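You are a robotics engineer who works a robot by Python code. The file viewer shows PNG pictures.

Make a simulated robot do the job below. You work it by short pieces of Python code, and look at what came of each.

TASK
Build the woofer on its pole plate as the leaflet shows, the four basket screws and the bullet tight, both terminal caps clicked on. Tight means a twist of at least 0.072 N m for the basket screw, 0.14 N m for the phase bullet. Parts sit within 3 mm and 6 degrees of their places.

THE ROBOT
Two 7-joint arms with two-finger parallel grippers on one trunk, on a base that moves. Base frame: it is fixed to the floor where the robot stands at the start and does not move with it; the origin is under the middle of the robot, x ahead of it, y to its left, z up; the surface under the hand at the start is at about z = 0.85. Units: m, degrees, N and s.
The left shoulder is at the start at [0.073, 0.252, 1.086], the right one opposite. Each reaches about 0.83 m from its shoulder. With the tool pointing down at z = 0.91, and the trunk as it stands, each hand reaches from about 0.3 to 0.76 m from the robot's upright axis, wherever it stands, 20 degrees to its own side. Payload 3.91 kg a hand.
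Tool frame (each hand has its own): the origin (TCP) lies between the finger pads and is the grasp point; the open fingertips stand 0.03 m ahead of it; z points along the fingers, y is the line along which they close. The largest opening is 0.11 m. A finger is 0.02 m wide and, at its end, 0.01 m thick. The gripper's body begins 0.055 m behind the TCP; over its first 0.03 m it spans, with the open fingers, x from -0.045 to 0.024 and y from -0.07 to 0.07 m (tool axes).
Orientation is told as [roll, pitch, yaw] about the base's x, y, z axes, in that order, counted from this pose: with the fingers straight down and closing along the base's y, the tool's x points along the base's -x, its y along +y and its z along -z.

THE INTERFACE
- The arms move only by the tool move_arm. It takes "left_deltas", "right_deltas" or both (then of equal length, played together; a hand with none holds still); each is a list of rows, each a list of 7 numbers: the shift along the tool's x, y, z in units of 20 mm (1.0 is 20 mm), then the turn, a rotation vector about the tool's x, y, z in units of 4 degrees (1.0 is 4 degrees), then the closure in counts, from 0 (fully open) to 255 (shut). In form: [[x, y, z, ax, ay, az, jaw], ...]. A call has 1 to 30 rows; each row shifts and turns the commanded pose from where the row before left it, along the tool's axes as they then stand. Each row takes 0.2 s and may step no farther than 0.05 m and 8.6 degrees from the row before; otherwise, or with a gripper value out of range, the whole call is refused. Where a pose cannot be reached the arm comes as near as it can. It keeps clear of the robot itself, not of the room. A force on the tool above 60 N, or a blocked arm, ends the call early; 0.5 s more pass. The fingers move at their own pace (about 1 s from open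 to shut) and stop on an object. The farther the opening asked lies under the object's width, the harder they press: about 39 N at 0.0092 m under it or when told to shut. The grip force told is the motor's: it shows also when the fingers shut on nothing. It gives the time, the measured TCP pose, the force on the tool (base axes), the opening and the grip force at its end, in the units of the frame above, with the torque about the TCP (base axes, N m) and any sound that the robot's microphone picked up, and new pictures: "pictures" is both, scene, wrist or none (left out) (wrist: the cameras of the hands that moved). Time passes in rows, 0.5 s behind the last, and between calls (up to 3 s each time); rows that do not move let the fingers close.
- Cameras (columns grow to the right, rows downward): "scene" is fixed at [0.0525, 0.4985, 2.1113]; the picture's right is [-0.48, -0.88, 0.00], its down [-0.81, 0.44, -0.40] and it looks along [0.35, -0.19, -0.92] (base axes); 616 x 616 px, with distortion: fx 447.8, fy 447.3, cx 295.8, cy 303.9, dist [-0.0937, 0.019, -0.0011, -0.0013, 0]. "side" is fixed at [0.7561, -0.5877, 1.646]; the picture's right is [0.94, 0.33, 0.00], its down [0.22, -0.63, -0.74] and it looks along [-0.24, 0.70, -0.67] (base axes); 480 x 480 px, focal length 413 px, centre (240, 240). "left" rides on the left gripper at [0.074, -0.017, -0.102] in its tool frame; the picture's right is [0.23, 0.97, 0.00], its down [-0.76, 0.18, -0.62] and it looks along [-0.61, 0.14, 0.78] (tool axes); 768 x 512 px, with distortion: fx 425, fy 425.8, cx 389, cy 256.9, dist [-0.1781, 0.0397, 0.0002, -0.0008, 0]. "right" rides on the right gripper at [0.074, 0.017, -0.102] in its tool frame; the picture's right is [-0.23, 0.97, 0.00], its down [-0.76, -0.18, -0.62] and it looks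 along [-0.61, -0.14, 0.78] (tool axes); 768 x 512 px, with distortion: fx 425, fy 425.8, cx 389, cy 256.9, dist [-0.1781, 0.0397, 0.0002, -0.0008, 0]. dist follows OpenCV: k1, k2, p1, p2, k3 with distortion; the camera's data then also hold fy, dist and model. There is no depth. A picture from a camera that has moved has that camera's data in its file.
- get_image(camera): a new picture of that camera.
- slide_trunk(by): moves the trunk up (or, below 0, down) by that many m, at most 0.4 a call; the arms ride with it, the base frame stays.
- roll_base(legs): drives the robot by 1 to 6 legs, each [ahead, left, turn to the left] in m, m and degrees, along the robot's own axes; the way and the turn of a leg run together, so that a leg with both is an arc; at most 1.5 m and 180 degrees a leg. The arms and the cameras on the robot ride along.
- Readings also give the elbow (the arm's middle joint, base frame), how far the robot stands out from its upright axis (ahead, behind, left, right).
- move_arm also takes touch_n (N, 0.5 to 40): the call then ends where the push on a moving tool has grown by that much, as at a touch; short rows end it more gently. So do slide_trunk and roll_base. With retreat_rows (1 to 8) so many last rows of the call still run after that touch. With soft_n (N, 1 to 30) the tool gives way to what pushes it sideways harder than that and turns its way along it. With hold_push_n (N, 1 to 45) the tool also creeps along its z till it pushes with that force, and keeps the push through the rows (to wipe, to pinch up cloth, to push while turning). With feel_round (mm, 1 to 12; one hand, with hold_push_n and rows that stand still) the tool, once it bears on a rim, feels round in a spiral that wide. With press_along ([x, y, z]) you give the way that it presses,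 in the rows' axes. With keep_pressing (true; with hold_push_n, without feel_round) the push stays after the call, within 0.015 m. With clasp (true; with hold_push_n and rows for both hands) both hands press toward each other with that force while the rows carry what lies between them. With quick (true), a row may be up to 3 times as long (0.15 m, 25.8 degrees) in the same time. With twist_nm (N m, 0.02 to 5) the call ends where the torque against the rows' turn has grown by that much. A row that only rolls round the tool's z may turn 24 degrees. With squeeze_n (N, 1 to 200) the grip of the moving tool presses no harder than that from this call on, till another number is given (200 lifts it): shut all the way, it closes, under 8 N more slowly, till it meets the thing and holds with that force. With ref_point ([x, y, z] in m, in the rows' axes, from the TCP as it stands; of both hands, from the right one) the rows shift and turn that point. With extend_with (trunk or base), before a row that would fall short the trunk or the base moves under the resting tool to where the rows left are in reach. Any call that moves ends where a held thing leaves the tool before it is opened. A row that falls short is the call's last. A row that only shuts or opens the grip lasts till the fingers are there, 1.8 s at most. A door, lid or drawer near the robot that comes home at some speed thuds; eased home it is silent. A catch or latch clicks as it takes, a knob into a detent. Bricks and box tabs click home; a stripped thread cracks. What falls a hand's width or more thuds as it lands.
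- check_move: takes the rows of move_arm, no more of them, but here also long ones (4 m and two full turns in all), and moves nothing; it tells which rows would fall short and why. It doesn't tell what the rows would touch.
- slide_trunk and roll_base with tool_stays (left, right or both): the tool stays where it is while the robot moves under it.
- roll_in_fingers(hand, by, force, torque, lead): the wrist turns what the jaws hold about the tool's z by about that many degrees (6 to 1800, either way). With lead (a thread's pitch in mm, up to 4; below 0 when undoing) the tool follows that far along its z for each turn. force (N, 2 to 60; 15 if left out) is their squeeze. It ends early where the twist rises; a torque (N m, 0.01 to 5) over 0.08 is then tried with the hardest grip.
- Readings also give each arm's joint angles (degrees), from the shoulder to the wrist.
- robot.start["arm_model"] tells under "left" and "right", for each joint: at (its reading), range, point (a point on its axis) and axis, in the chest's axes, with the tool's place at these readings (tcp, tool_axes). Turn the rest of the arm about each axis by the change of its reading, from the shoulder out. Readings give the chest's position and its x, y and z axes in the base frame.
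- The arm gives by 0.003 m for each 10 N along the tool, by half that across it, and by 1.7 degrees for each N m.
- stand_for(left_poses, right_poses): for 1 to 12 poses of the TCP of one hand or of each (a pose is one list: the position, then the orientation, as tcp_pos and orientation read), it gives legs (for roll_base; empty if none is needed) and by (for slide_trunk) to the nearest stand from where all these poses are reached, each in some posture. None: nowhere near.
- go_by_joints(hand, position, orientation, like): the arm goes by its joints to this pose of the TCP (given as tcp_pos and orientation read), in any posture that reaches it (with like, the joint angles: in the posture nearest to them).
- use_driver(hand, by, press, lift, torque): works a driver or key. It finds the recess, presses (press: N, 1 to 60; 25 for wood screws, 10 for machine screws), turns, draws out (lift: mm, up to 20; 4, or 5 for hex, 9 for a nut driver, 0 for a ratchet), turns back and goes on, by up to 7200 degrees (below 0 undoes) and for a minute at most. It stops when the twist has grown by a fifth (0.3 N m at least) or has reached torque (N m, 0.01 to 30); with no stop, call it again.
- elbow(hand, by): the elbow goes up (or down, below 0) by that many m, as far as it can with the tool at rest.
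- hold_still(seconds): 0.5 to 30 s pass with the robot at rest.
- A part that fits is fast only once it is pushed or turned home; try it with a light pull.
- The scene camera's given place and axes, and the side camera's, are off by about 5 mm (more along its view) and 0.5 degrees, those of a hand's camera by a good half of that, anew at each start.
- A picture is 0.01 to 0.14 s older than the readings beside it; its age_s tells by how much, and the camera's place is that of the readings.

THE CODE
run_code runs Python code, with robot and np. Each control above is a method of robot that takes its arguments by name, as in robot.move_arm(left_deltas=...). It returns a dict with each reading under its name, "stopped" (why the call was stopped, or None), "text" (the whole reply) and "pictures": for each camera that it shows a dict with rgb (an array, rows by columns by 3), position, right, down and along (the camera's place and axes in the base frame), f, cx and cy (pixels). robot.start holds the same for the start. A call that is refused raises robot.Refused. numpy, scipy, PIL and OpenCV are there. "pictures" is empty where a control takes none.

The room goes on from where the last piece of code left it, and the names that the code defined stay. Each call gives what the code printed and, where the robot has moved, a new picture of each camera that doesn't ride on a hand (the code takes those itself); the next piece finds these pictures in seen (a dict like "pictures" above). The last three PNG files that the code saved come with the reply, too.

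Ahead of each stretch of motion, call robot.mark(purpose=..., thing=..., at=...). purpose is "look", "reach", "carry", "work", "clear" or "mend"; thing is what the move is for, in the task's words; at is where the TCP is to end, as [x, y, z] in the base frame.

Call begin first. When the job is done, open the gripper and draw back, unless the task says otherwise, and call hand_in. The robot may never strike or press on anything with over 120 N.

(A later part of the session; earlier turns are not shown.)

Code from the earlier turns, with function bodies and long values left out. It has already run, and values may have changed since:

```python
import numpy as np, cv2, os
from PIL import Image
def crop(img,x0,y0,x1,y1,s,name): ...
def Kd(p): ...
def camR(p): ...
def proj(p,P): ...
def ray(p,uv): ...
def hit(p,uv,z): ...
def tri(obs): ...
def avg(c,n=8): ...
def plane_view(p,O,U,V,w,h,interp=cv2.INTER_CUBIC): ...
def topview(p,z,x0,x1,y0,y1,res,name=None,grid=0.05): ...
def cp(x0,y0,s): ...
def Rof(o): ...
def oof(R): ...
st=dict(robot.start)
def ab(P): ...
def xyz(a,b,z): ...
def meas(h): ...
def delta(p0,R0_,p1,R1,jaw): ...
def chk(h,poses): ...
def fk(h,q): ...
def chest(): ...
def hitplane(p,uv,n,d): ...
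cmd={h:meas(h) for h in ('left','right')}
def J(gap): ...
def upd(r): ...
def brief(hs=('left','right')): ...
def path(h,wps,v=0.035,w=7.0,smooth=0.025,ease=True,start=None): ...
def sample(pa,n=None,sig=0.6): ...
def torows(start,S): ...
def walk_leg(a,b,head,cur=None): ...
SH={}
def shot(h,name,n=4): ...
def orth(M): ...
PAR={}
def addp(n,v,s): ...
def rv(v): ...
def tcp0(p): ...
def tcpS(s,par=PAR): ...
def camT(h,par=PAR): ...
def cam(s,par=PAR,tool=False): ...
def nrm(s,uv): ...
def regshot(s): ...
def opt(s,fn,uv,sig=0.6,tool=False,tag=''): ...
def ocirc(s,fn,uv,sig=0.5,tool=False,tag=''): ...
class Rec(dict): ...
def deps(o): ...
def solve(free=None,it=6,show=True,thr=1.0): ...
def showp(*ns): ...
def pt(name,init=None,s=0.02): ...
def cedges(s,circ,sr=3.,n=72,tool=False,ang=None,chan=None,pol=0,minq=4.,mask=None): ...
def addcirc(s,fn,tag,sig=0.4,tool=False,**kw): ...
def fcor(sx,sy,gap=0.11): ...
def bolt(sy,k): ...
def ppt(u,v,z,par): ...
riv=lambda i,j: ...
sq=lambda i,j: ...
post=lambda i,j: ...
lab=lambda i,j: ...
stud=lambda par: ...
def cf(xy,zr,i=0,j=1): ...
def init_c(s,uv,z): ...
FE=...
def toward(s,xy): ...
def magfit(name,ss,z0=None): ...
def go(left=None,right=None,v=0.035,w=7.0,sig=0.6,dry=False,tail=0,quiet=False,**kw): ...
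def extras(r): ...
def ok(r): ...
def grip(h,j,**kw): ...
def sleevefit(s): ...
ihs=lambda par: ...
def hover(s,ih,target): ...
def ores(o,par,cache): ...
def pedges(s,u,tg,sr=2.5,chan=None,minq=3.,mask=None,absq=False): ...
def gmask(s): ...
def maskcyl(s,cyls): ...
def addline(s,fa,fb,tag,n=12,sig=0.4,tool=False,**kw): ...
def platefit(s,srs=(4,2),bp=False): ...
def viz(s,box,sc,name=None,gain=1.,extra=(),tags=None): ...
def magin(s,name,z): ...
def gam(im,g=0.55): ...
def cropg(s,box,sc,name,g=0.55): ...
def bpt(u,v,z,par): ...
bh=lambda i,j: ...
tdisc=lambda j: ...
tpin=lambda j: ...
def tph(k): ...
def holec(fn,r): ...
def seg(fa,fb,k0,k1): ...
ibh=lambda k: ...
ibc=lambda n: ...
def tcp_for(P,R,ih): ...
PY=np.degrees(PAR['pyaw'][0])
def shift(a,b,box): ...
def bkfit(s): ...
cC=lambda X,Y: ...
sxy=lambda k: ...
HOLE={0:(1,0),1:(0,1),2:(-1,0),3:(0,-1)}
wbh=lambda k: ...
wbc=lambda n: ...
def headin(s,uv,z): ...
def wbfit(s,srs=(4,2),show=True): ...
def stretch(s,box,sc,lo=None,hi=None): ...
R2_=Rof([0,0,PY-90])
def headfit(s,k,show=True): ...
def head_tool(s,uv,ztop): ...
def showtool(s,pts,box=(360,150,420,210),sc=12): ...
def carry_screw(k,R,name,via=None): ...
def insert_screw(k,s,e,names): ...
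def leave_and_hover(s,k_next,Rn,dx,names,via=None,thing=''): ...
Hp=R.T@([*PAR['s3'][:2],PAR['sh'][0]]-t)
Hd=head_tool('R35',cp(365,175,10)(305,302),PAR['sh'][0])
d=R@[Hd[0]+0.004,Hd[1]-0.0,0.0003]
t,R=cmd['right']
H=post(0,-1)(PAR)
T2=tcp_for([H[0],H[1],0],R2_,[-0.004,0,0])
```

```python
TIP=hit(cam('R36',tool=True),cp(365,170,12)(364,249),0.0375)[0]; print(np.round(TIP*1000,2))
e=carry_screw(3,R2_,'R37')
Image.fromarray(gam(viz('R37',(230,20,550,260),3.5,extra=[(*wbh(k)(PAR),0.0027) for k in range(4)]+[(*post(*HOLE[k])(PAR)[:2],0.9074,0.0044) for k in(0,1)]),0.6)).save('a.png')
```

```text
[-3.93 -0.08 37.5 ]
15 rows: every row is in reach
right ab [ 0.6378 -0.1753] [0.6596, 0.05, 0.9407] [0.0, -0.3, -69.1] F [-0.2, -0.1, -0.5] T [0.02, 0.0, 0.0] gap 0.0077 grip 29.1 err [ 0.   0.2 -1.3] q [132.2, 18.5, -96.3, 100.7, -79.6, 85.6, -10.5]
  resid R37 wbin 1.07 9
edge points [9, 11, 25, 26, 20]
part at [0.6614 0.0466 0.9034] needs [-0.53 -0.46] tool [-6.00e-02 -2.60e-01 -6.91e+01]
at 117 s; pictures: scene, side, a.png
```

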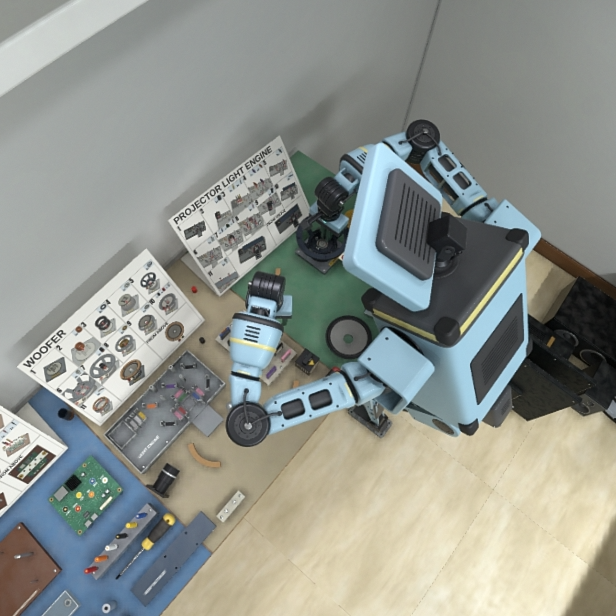

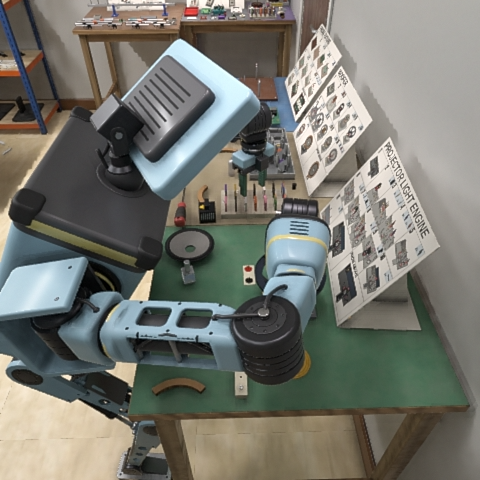

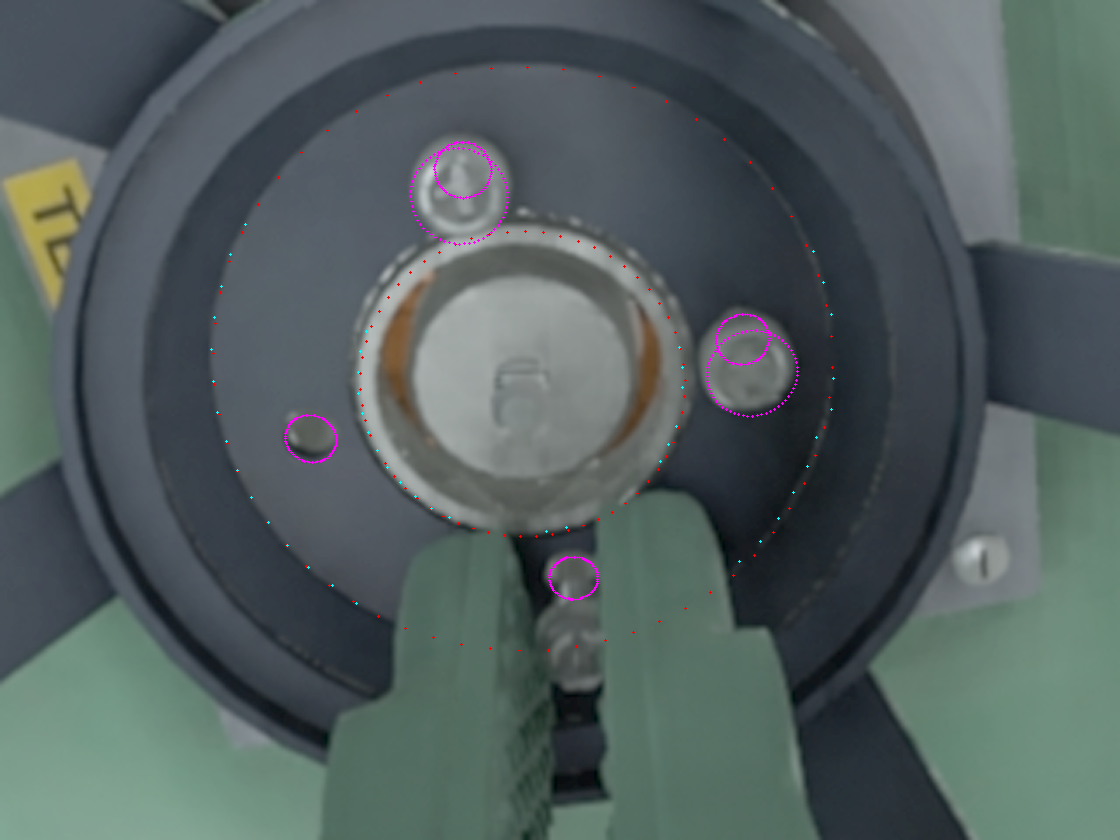

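```python
cG=cp(230,20,3.5)
opt('R37',wbh(2),cG(311,435),0.4,tag='wbh'); opt('R37',wbh(3),cG(573,574),0.5,tag='wbh'); opt('R37',riv(1,-1),cG(981,560),0.6,tag='plate')
_wbfit=wbfit
def wbfit(s,srs=(4,2),show=True,ptop=False):
    _wbfit(s,srs,show)
    if PTOP:
        for sr in(2.5,2):
            a=toward(s,PAR['wb'])
            addcirc(s,FE['ptop'][0],'ptop',sr=sr,n=30,chan=[-.6,-.6,-.6],sig=0.25,minq=8)
            addcirc(s,wbc('bk_floor'),'wbfl2',sr=sr,n=20,ang=(a-60,a+60),minq=1.0,sig=0.5)
            solve(free=['shot_'+s],it=3,show=show and sr==2)
PTOP=True; wbfit('R37',srs=(2,)); e=hover('R37',TIP,post(0,-1)(PAR))
zt=insert_screw(3,'R37',e,('R38','R39')); print('tip z',zt)
Image.fromarray(np.hstack([showtool(s,[(*TIP,0.0023)],box=(365,170,425,230),sc=8) for s in('R38','R39')])).save('a.png')
```

```text
resid R37 wbin 1.12 9
edge points [9, 11, 25, 26, 20]
  resid R37 wbin 1.29 9
part at [0.6615 0.0465 0.9034] needs [-0.58 -0.34] tool [-6.000e-02 -2.700e-01 -6.906e+01]
part at [0.6616 0.0464 0.9011] needs [-0.7  -0.24] tool [-1.000e-02 -2.600e-01 -6.907e+01]
STOPPED: stopped in row 9 (right hand): the force on the tool changed by as much as was asked; the commanded pose now lies on the row's line, as far along as the tool got 
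TEXT: ["stopped in row 9 (right hand): the force on the tool changed by as much as was asked; the commanded pose now lies on the row's line, as far along as the tool got"]
right ab [ 0.6372 -0.1753] [0.659, 0.0498, 0.932] [0.0, -0.4, -69.1] F [0.7, -1.5, 0.4] T [-0.03, -0.03, -0.02] gap 0.0077 grip 29.3 err [0. 0. 0.] q [131.3, 18.6, -96.8, 101.2, -80.7, 84.9, -10.1]
part at [0.6609 0.0455 0.8937] needs [0.04 0.6 ] tool [-3.00e-02 -3.10e-01 -6.91e+01]
tip z 0.8936543927927572
at 120 s; pictures: scene, side, a.png
```

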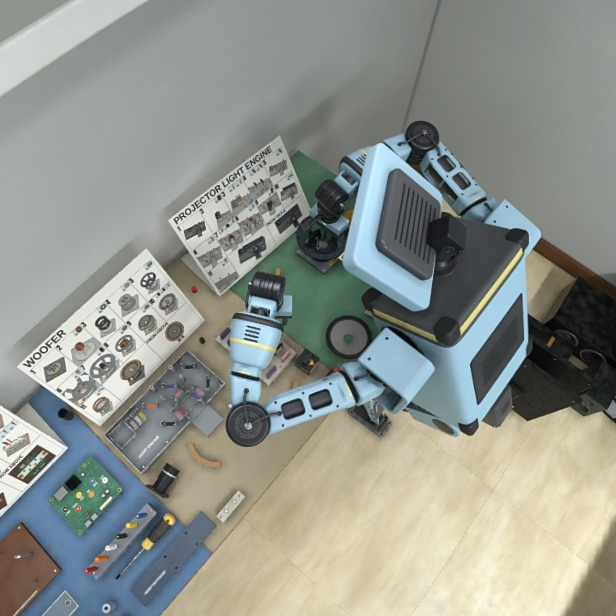

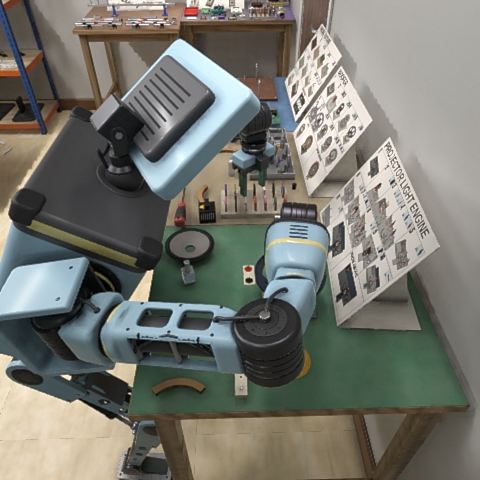

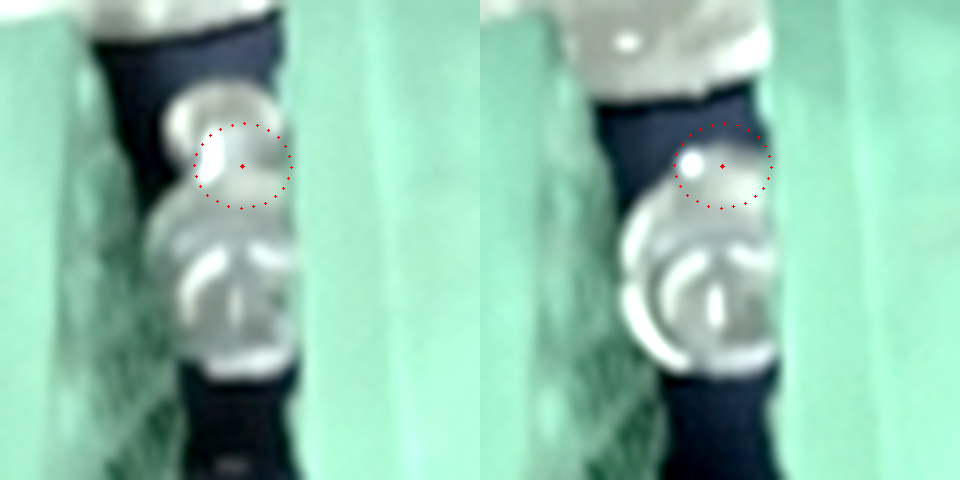

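```python
R4_=Rof([0,0,PY])
leave_and_hover('R39','s4',R4_,0.0043,('R40','R41'),via=[0,0,PY-40],thing='fourth basket screw')
t,R=tcpS('R41'); Hp=R.T@([*PAR['s4'][:2],PAR['sh'][0]]-t); print(np.round(Hp*1000,1))
Image.fromarray(np.hstack([showtool('R40',[],box=(365,170,425,230),sc=10),showtool('R41',[(*Hp,0.0044)],box=(360,140,420,200),sc=10)])).save('a.png')
```

```text
right ab [ 0.6387 -0.1742] [0.66, 0.0513, 0.931] [-0.3, 0.2, -69.1] F [0.8, 0.7, -1.1] T [0.02, -0.05, 0.03] gap 0.0137 grip 0.0 err [ 0.5  1.9 -0.1] q [131.1, 18.7, -96.7, 100.9, -80.4, 84.8, -10.4]
23 rows: every row is in reach
right ab [ 0.5238 -0.3946] [0.6262, -0.1949, 0.9059] [0.4, 0.3, 20.7] F [-1.0, 0.5, -0.3] T [0.03, 0.02, 0.02] gap 0.0179 grip 0.0 err [-2.5  2.  -1.6] q [121.8, 64.7, -89.6, 138.5, -88.2, 90.3, -107.7]
[ 3.3 -2.1 35.1]
at 126 s; pictures: scene, side, a.png
```

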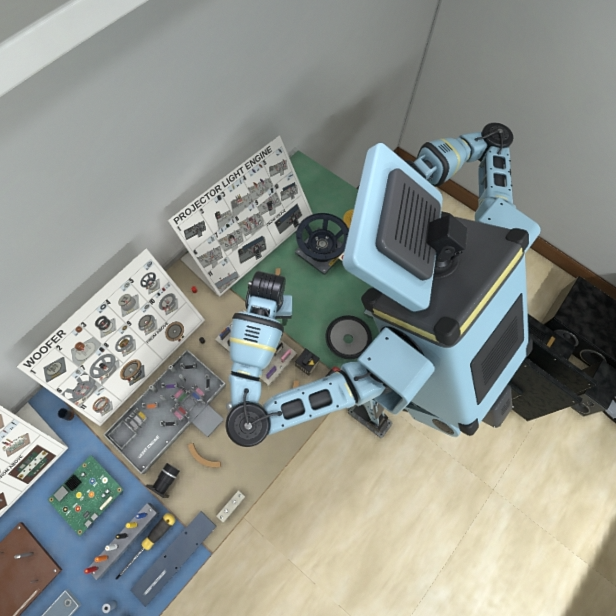

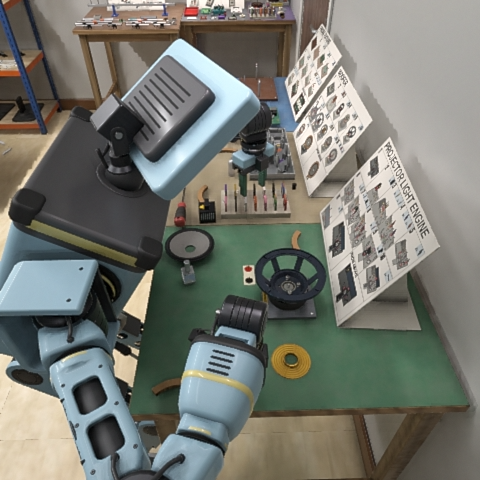

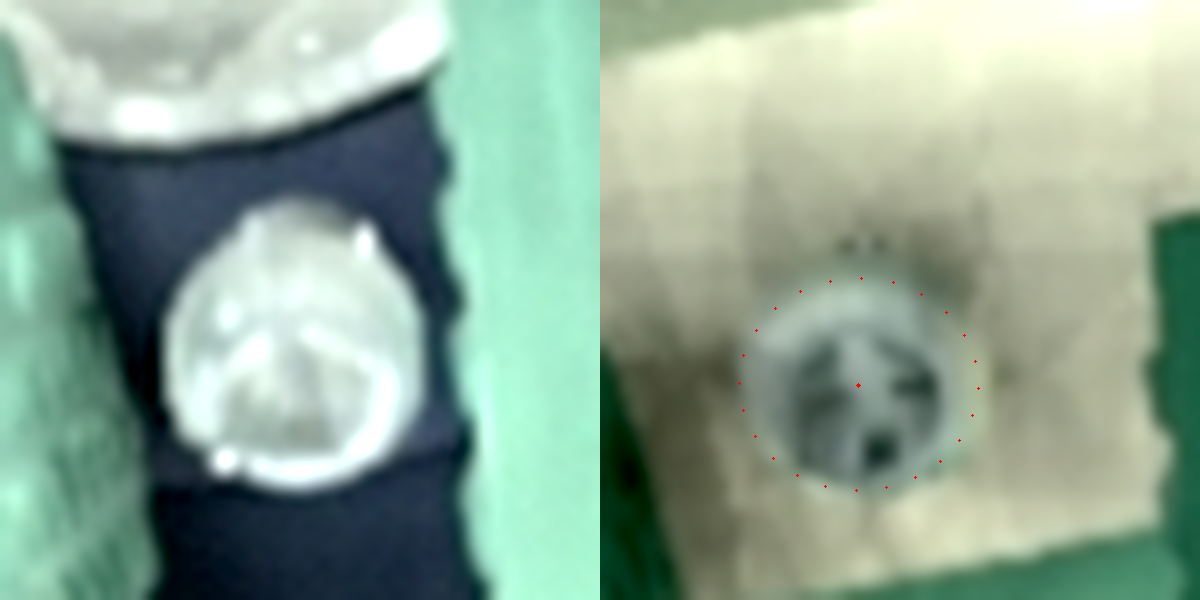

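```python
Hd=head_tool('R41',cp(360,140,10)(865-600,400),PAR['sh'][0]); print(np.round(Hd*1000,2))
cmd['right']=tcpS('R41'); t,R=cmd['right']; d=R@[Hd[0]-0.0043,Hd[1],0]
r=go(right=[([t[0]+d[0],t[1]+d[1],0.9015],R,None,0.003),([t[0]+d[0],t[1]+d[1],0.8958],R,None,0.004)],sig=0.3)
shot('right','R42',6)
Image.fromarray(showtool('R42',[(0.0043,0,0.0252,0.0044)],sc=10)).save('a.png')
```

```text
[ 2.61 -1.96 35.1 ]
right ab [ 0.5264 -0.3968] [0.6293, -0.1961, 0.8954] [0.4, 0.3, 20.7] F [-0.5, -0.3, -0.3] T [-0.01, 0.02, -0.01] gap 0.0179 grip 0.1 err [-0.3  0.6 -0.4] q [120.6, 65.0, -90.3, 138.1, -89.9, 89.5, -108.3]
at 127 s; pictures: scene, side, a.png
```

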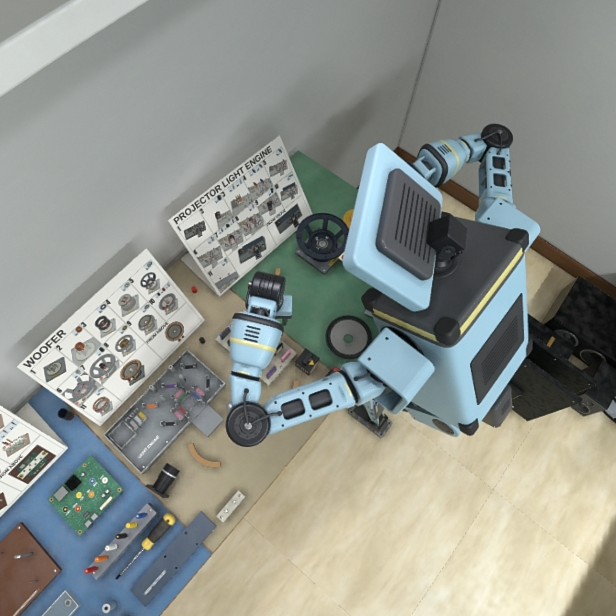

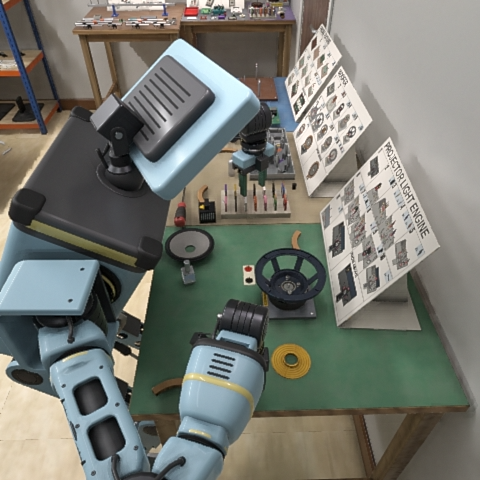

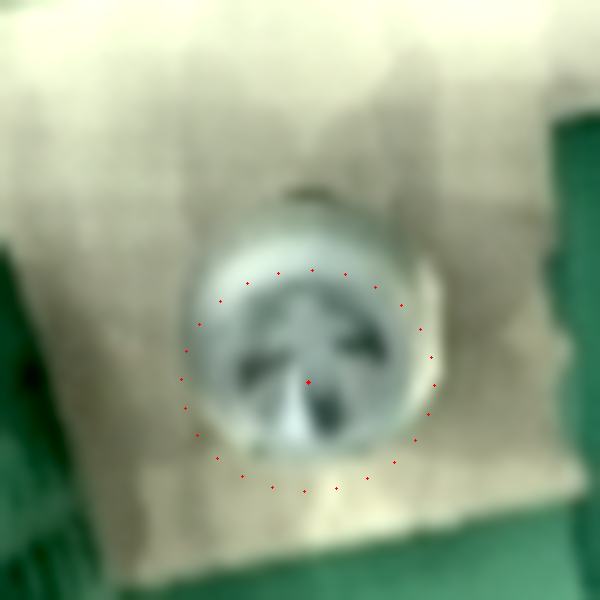

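```python
r=grip('right',255,squeeze_n=25); cmd['right']=tcpS('R42'); t,R=cmd['right']
H=post(-1,0)(PAR); T2=tcp_for([H[0],H[1],0],R4_,[0.005,0,0])
robot.mark(purpose='carry',thing='fourth basket screw',at=[float(T2[0]),float(T2[1]),0.933])
r=go(right=[(t+[0,0,0.014],R,None,0.007),(t+[0,0,0.03],R,None,0.012)],sig=0.4); shot('right','R43',8)
Image.fromarray(showtool('R43',[(0.0052,0,0.0252,0.0044),(0.0052,0,0.0372,0.0023)],sc=10)).save('a.png')
```

```text
right ab [ 0.5264 -0.3967] [0.6293, -0.196, 0.8954] [0.4, 0.2, 20.7] F [-1.3, 0.4, -0.6] T [0.0, 0.02, 0.02] gap 0.0079 grip 30.0 err [-0.3  0.7 -0.4] q [120.6, 65.0, -90.3, 138.1, -89.9, 89.5, -108.3]
right ab [ 0.5261 -0.3964] [0.6289, -0.1959, 0.9262] [0.4, 0.2, 20.7] F [-0.2, 0.1, -1.2] T [0.02, 0.0, -0.02] gap 0.0079 grip 29.5 err [-0.7  0.4 -0.1] q [123.6, 64.7, -87.0, 137.8, -84.6, 92.6, -108.2]
at 130 s; pictures: scene, side, a.png
```

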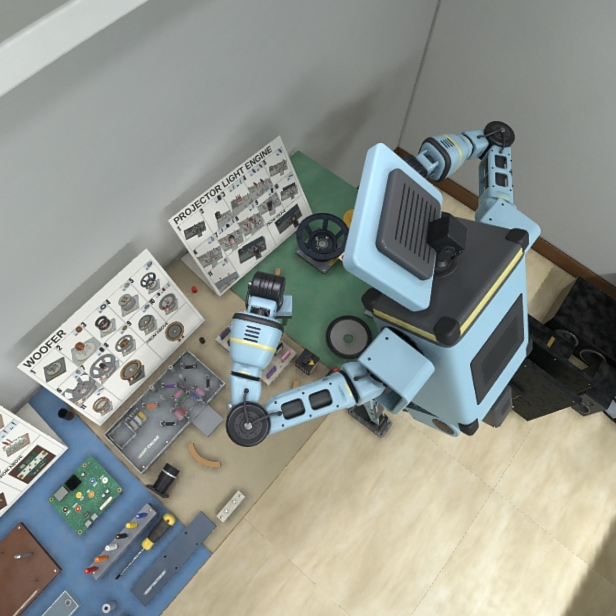

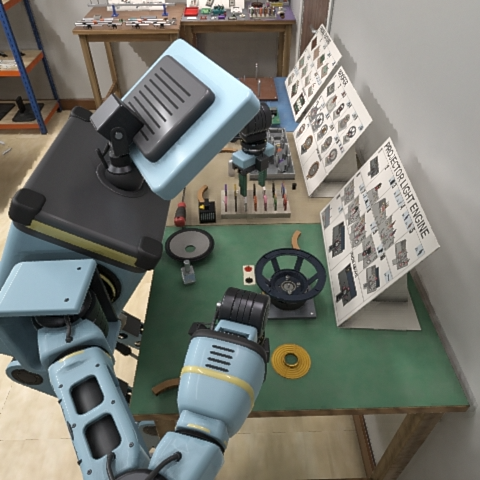

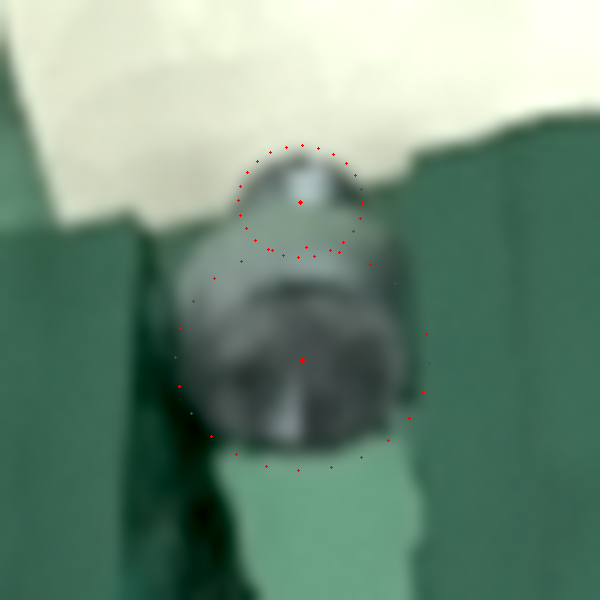

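```python
TIP=hit(cam('R43',tool=True),cp(360,150,10)(301,208),0.0372)[0]; print(np.round(TIP*1000,2)); PTOP=False
e=carry_screw(2,R4_,'R44')
Image.fromarray(gam(viz('R44',(250,80,530,290),4,extra=[(*wbh(k)(PAR),0.0027) for k in range(4)]),0.6)).save('a.png')
```

```text
[ 4.94e+00 -3.00e-02  3.72e+01]
16 rows: every row is in reach
right ab [ 0.6197 -0.1581] [0.6367, 0.06, 0.9425] [0.3, -0.3, 20.7] F [0.4, -0.4, -0.4] T [0.02, -0.03, -0.03] gap 0.0079 grip 29.6 err [ 1.  -1.2  0.8] q [127.9, 16.8, -90.4, 103.0, -83.2, 89.9, -95.3]
edge points [15, 2, 12, 14, 2]
part at [0.6325 0.0579 0.9047] needs [-1.44  1.52] tool [ 0.16 -0.24 20.71]
at 133 s; pictures: scene, side, a.png
```

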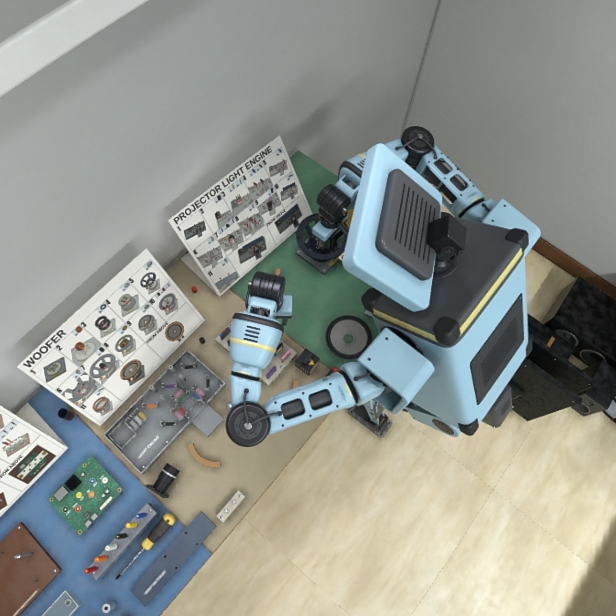

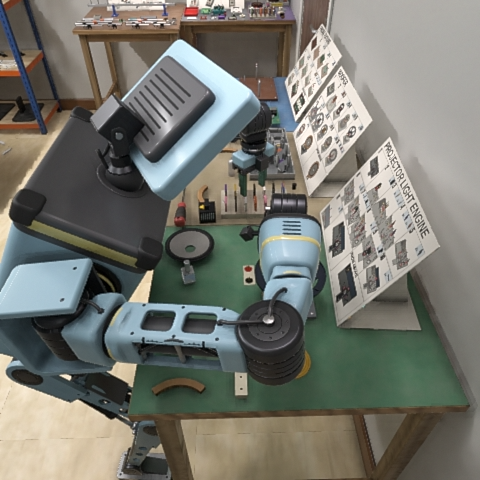

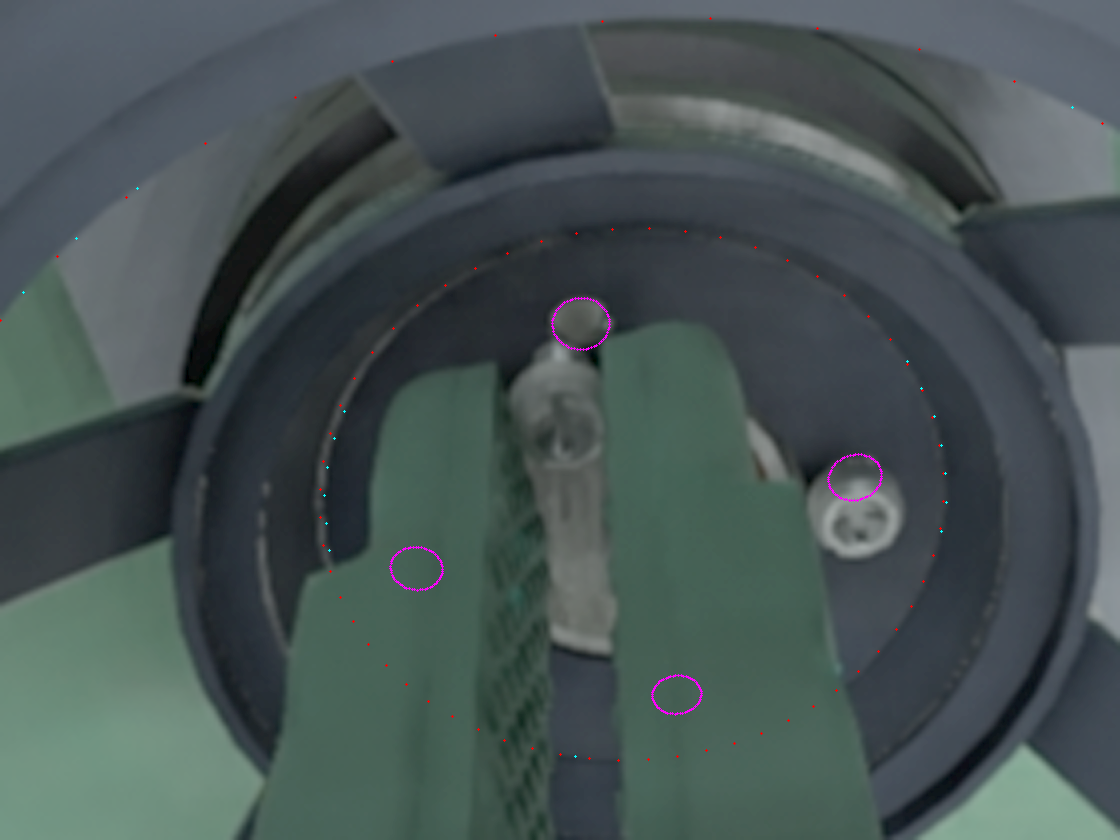

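```python
zt=insert_screw(2,'R44',e,('R45','R46')); print('tip z',zt)
Image.fromarray(np.hstack([showtool(s,[(*TIP,0.0023)],sc=8) for s in('R45','R46')])).save('a.png')
S2=avg('scene',8); S2['cam']='scene'; SH['S2']=S2; D2=avg('side',8); D2['cam']='side'; SH['D2']=D2
```

```text
part at [0.6308 0.0599 0.9006] needs [ 0.31 -0.45] tool [ 0.14 -0.25 20.68]
STOPPED: stopped in row 4 (right hand): the force on the tool changed by as much as was asked; the commanded pose now lies on the row's line, as far along as the tool got 
TEXT: ["stopped in row 4 (right hand): the force on the tool changed by as much as was asked; the commanded pose now lies on the row's line, as far along as the tool got"]
right ab [ 0.6175 -0.1563] [0.634, 0.061, 0.936] [0.3, -0.3, 20.7] F [-0.6, -0.2, 0.4] T [0.01, -0.01, 0.0] gap 0.0079 grip 29.7 err [0. 0. 0.] q [127.4, 16.6, -90.7, 103.3, -83.7, 89.5, -94.9]
part at [0.6304 0.0591 0.8995] needs [0.71 0.38] tool [ 0.17 -0.21 20.72]
tip z 0.8994658656016911
at 136 s; pictures: scene, side, a.png
```

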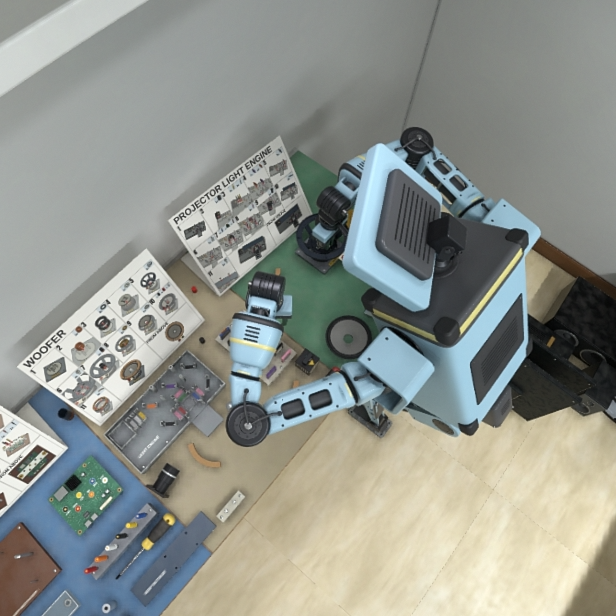

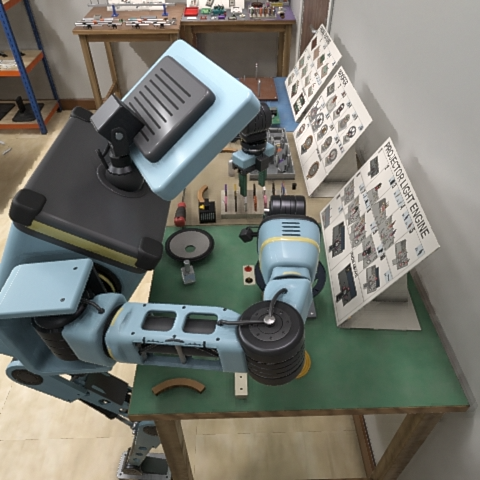

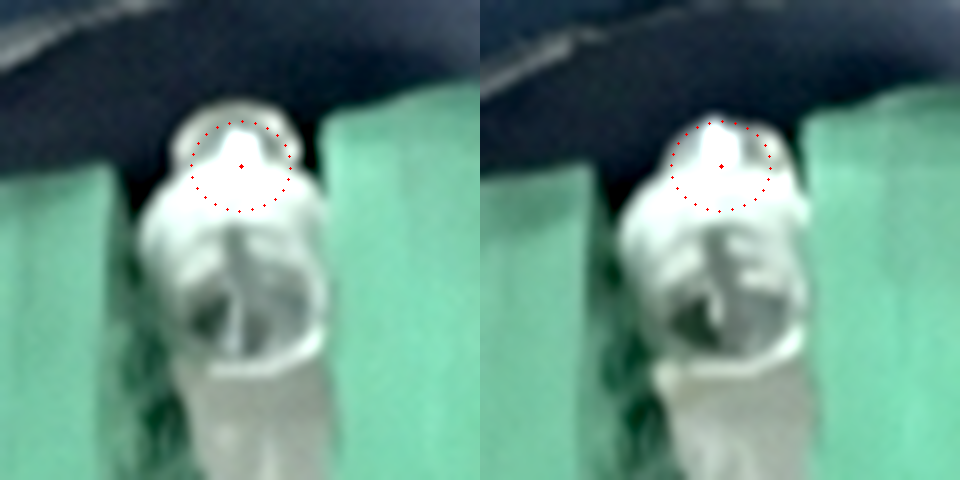

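```python
cmd['right']=tcpS('R46'); t,R=cmd['right']; e=np.array([0.00085,0.0004])
robot.mark(purpose='mend',thing='fourth basket screw',at=[float(t[0]+e[0]),float(t[1]+e[1]),0.933])
r=go(right=[(t+[*(e*0.5),0.0005],R,None,0.001),(t+[*e,0.0003],R,None,0.001),(t+[*e,-0.007],R,None,0.0012)],sig=0.2,touch_n=3)
shot('right','R47',8); wbfit('R47',show=False); e=hover('R47',TIP,post(-1,0)(PAR))
Image.fromarray(np.hstack([showtool(s,[(*TIP,0.0023)],sc=8) for s in('R46','R47')])).save('a.png')
Image.fromarray(np.hstack([cropg('S2',(285,360,350,430),10,None,0.9),cropg('D2',(165,180,200,236),12.5,None,0.9)])).save('b.png')
```

```text
STOPPED: stopped in row 9 (right hand): the force on the tool changed by as much as was asked; the commanded pose now lies on the row's line, as far along as the tool got 
TEXT: ["stopped in row 9 (right hand): the force on the tool changed by as much as was asked; the commanded pose now lies on the row's line, as far along as the tool got"]
right ab [ 0.618 -0.156] [0.6344, 0.0614, 0.9321] [0.3, -0.3, 20.7] F [1.0, 0.3, 0.2] T [0.01, 0.03, 0.0] gap 0.0079 grip 29.8 err [0. 0. 0.] q [126.9, 16.6, -91.0, 103.1, -84.3, 89.2, -95.1]
part at [0.6318 0.0595 0.8945] needs [-0.74 -0.07] tool [ 0.15 -0.27 20.74]
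at 138 s; pictures: scene, side, a.png, b.png
```

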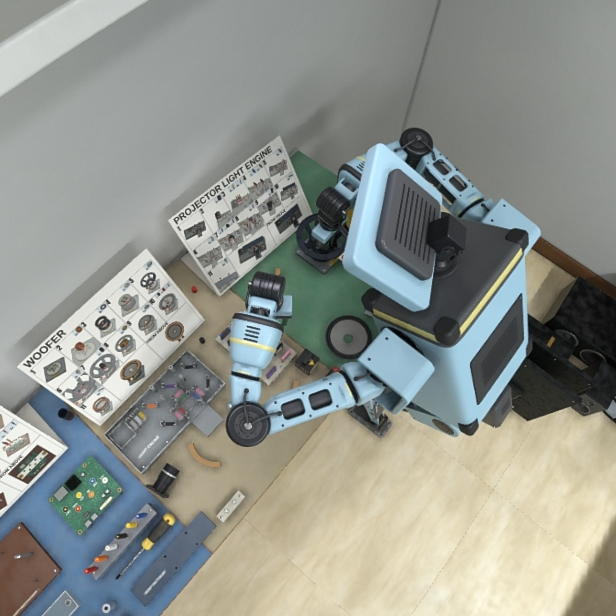

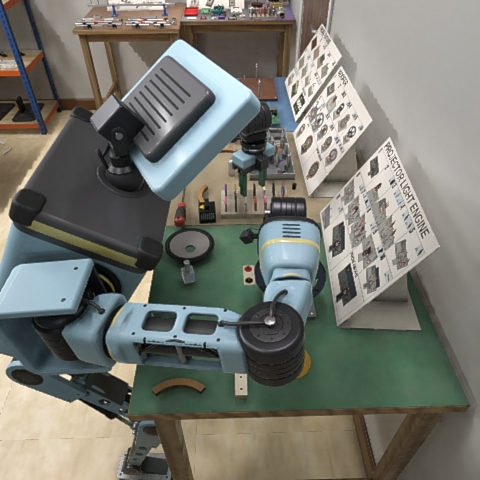

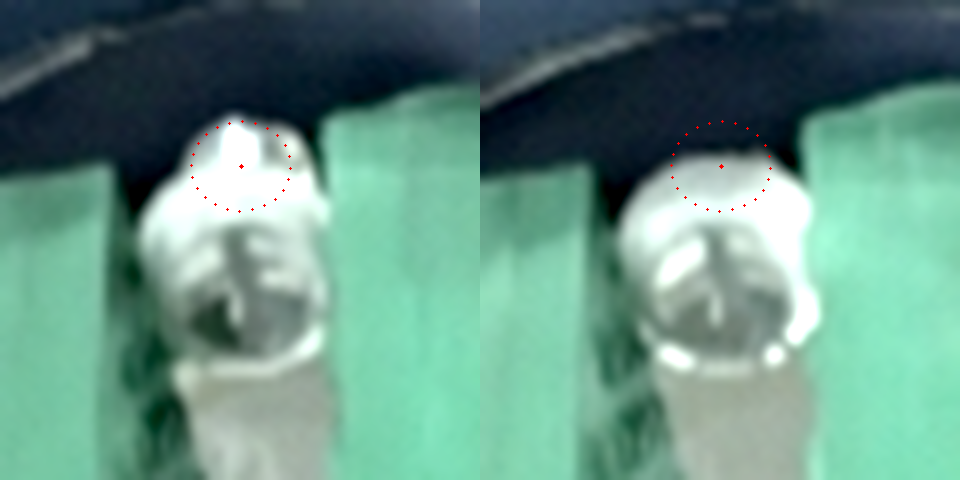

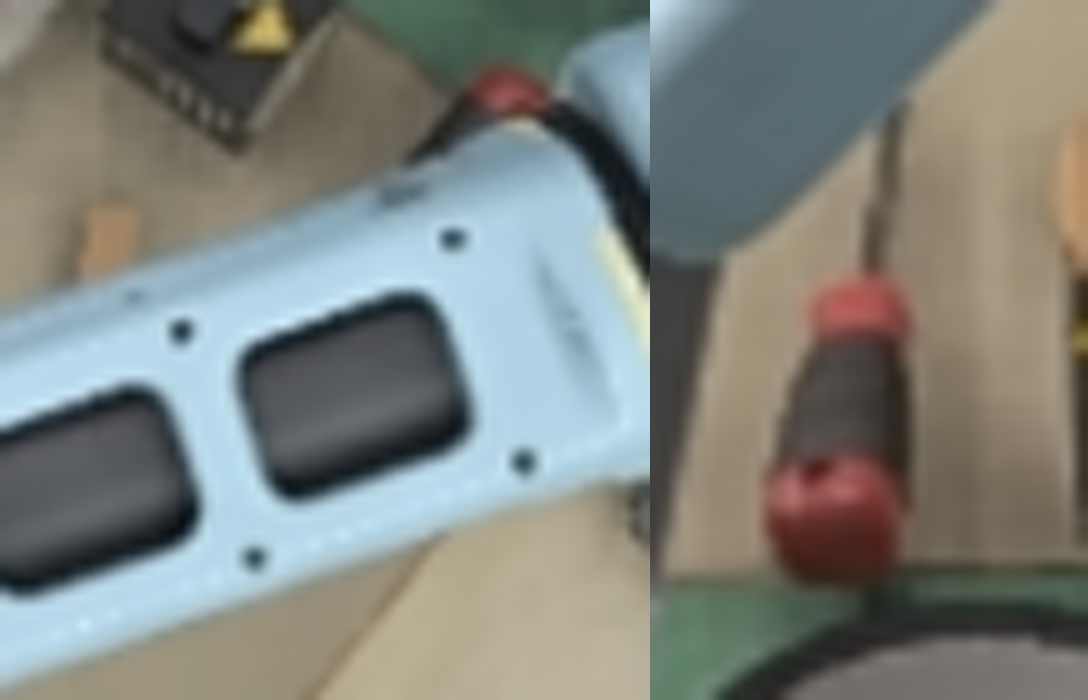

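```python
c1s=cp(260,300,6); c2s=cp(285,360,10); c2d=cp(165,180,12.5)
X,er=tri([(cam('S1'),c1s(338,573)),(cam('D2'),c2d(872-650,282))]); print('collar front',np.round(X,4),ab(X),er)
X2,er=tri([(cam('S2'),c2s(508,105)),(cam('D2'),c2d(835-650,525))]); print('knob',np.round(X2,4),ab(X2),er)
Xt=hit(cam('S1'),c1s(197,744),0.858)[0]; print('tip',np.round(Xt,4),ab(Xt))
cmd['right']=tcpS('R47'); t,R=cmd['right']
robot.mark(purpose='clear',thing='fourth basket screw',at=[float(t[0]),float(t[1]),1.0])
r=grip('right',J(0.0135))
r=go(right=[(t+[0,0,0.012],R,None,0.008),([t[0],t[1],0.985],None,None,0.025),(xyz(0.60,-0.19,1.005),None,J(0.05))])
shot('right','R48',8); PTOP=True; wbfit('R48',srs=(5,3,2))
Image.fromarray(gam(viz('R48',(300,0,620,240),3.5,extra=[(*post(*HOLE[k])(PAR)[:2],0.9074,0.0044) for k in range(4)],tags=[]),0.7)).save('a.png')
```

```text
collar front [0.252  0.3211 0.8698] [0.3455 0.2173] [array([-0.5, -0.3]), array([-0.5,  0.1])]
knob [0.2853 0.235  0.8688] [0.3479 0.1251] [array([0.4, 0.2]), array([ 0.4, -0.1])]
tip [0.2151 0.4149 0.858 ] [0.3424 0.3181]
right ab [ 0.618 -0.156] [0.6344, 0.0614, 0.932] [0.3, -0.3, 20.7] F [0.0, 0.7, -0.9] T [-0.03, 0.0, -0.01] gap 0.014 grip 0.1 err [-1.9  0.3  0.2] q [126.9, 16.6, -91.0, 103.1, -84.3, 89.2, -95.0]
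right ab [ 0.6004 -0.1888] [0.6289, 0.0246, 1.007] [0.4, -0.3, 20.7] F [-0.7, -0.2, -0.3] T [-0.04, -0.03, 0.0] gap 0.0503 grip 0.0 err [-0.   1.2  2. ] q [132.7, 22.1, -84.5, 108.0, -76.5, 95.6, -94.4]
edge points [12, 11, 23, 30, 12]
at 141 s; pictures: scene, side, a.png
```

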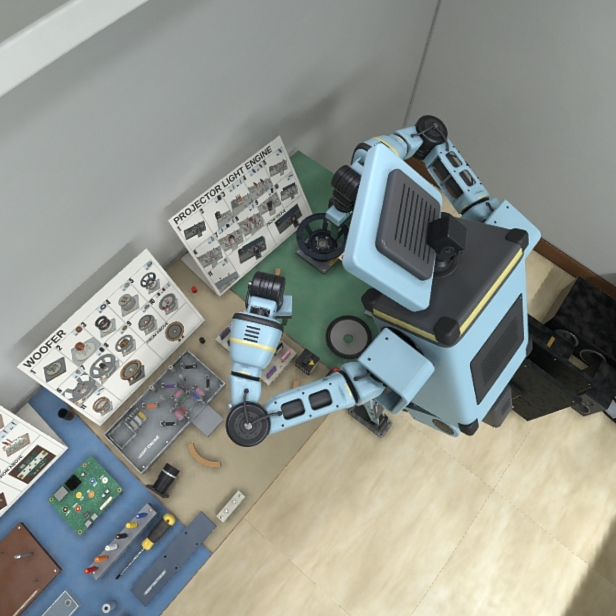

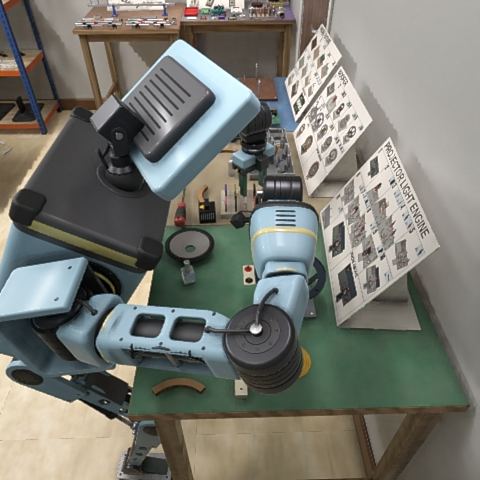

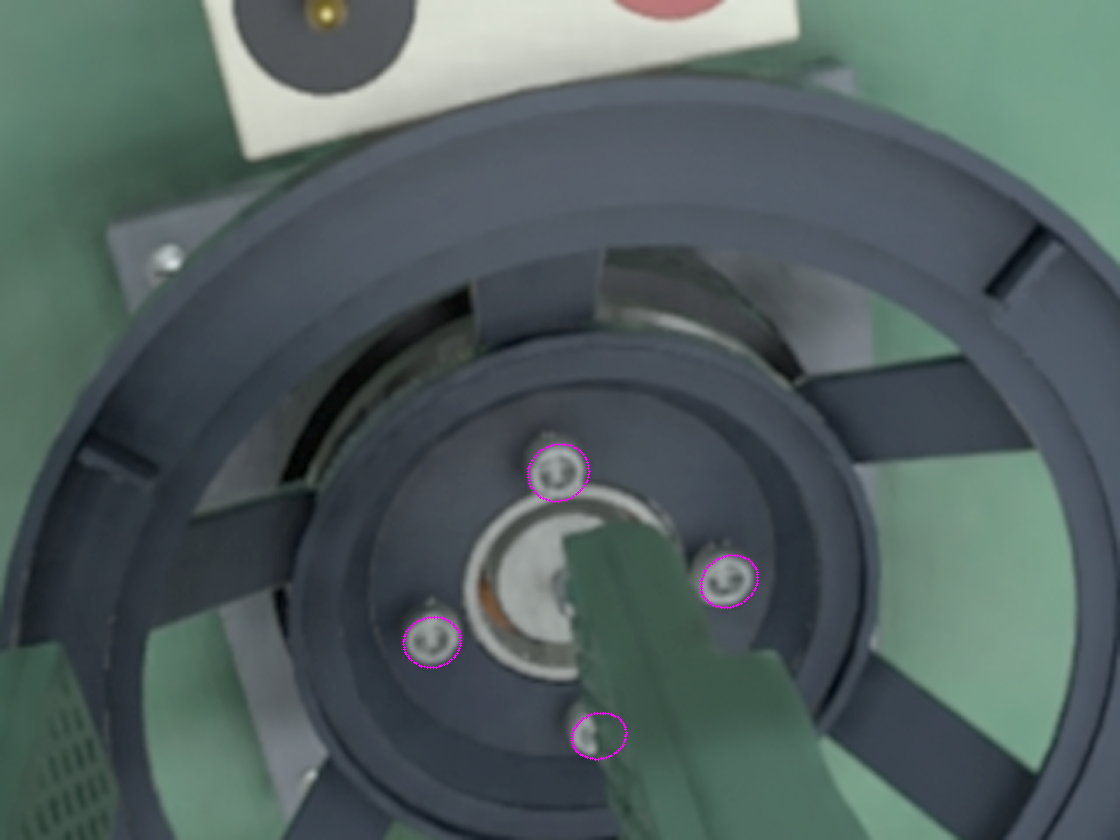

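```python
robot.mark(purpose='reach',thing='red screwdriver',at=[0.256,0.309,0.883])
r=robot.roll_base(legs=[walk_leg(0.095,-0.09,19.7)]); upd(r); extras(r); print(r['stopped'],st['robot x, y, heading'],ab(st['robot x, y, heading'][:2]+[0]))
r=robot.slide_trunk(by=0.12); upd(r); extras(r); print(r['stopped'])
for h in cmd: cmd[h]=meas(h)
brief(); print(st['chest position'],ab(st['chest position']),st['chest axes'],st['trunk travel left (down, up)'],st['stands out'])
shot('left','L9',6); shot('right','R49'); Image.fromarray(SH['L9']['rgb']).save('a.png')
```

```text
None [0.1227, -0.0487, 19.6] [ 0.0991 -0.0872]
None
left ab [0.4877 0.2137] [0.3871, 0.3656, 1.1033] [0.2, 0.0, -29.3] F [0.6, 1.1, 0.4] T [0.01, 0.0, 0.0] gap 0.0601 grip 0.1 err [0. 0. 0.] q [87.1, 60.1, -51.0, 122.2, 92.9, -113.4, 10.6]
right ab [ 0.5284 -0.1341] [0.5427, 0.0519, 1.1235] [0.1, -0.1, 20.9] F [0.4, -0.4, 0.6] T [0.01, 0.01, 0.02] gap 0.0503 grip 0.0 err [0. 0. 0.] q [109.2, 19.6, -75.8, 100.8, -85.2, 104.0, -99.5]
[0.1381, -0.0438, 1.2226] [ 0.1153 -0.0878] [[0.9019, 0.317, -0.2933], [-0.3316, 0.9434, -0.0001], [0.2767, 0.0974, 0.956]] [-0.471, 0.043] [0.476, 0.28, 0.606, 0.4]
at 144 s; pictures: scene, side, a.png
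```

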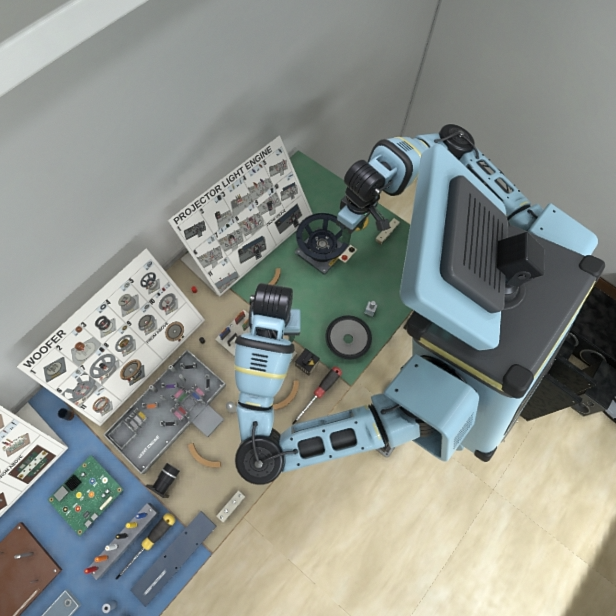

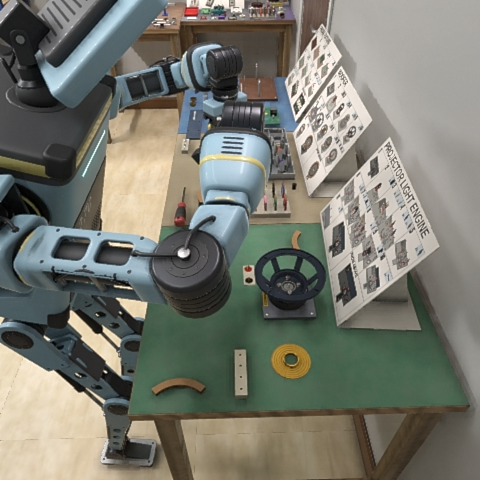

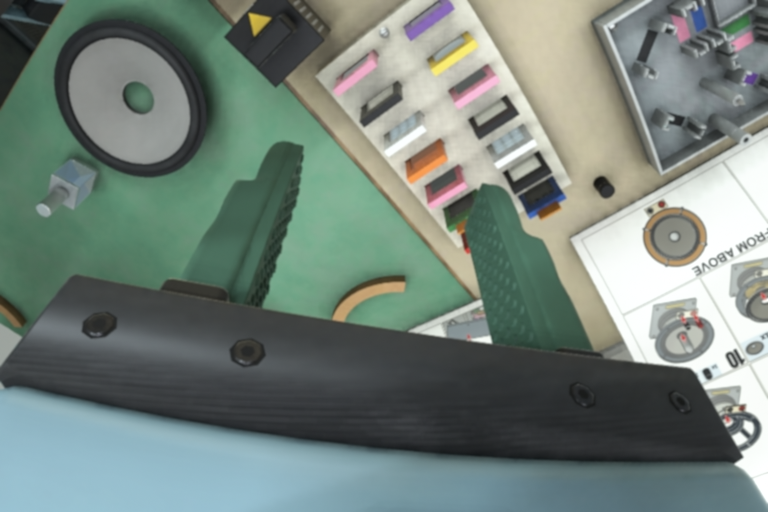

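```python
S3=avg('scene',16); S3['cam']='scene'; SH['S3']=S3
im1=topview(cam('S3'),0.864,0.19,0.31,0.20,0.44,0.0002,grid=0); im2=topview(cam('S3'),0.864,0.07,0.19,0.78,1.02,0.0002,grid=0)
Image.fromarray(np.vstack([im1,im2])).save('a.png')
RL=Rof([0,0,PY-90])
print(chk('left',[(xyz(0.35,0.29,0.94),RL),(xyz(0.346,0.205,0.92),RL),(xyz(0.346,0.205,0.882),RL),(xyz(0.36,0.205,0.98),RL)]))
```

```text
left hand would fall short: row 2, 4 (row 2: joint 4 at its end (1 is at the shoulder); short by 0.072 m and 0.0 degrees; the last pose is in reach with the trunk moved by -0.25 m; with extend_with the robot looks for a place from which the rows are in reach)
at 144 s; pictures: scene, side, a.png
```

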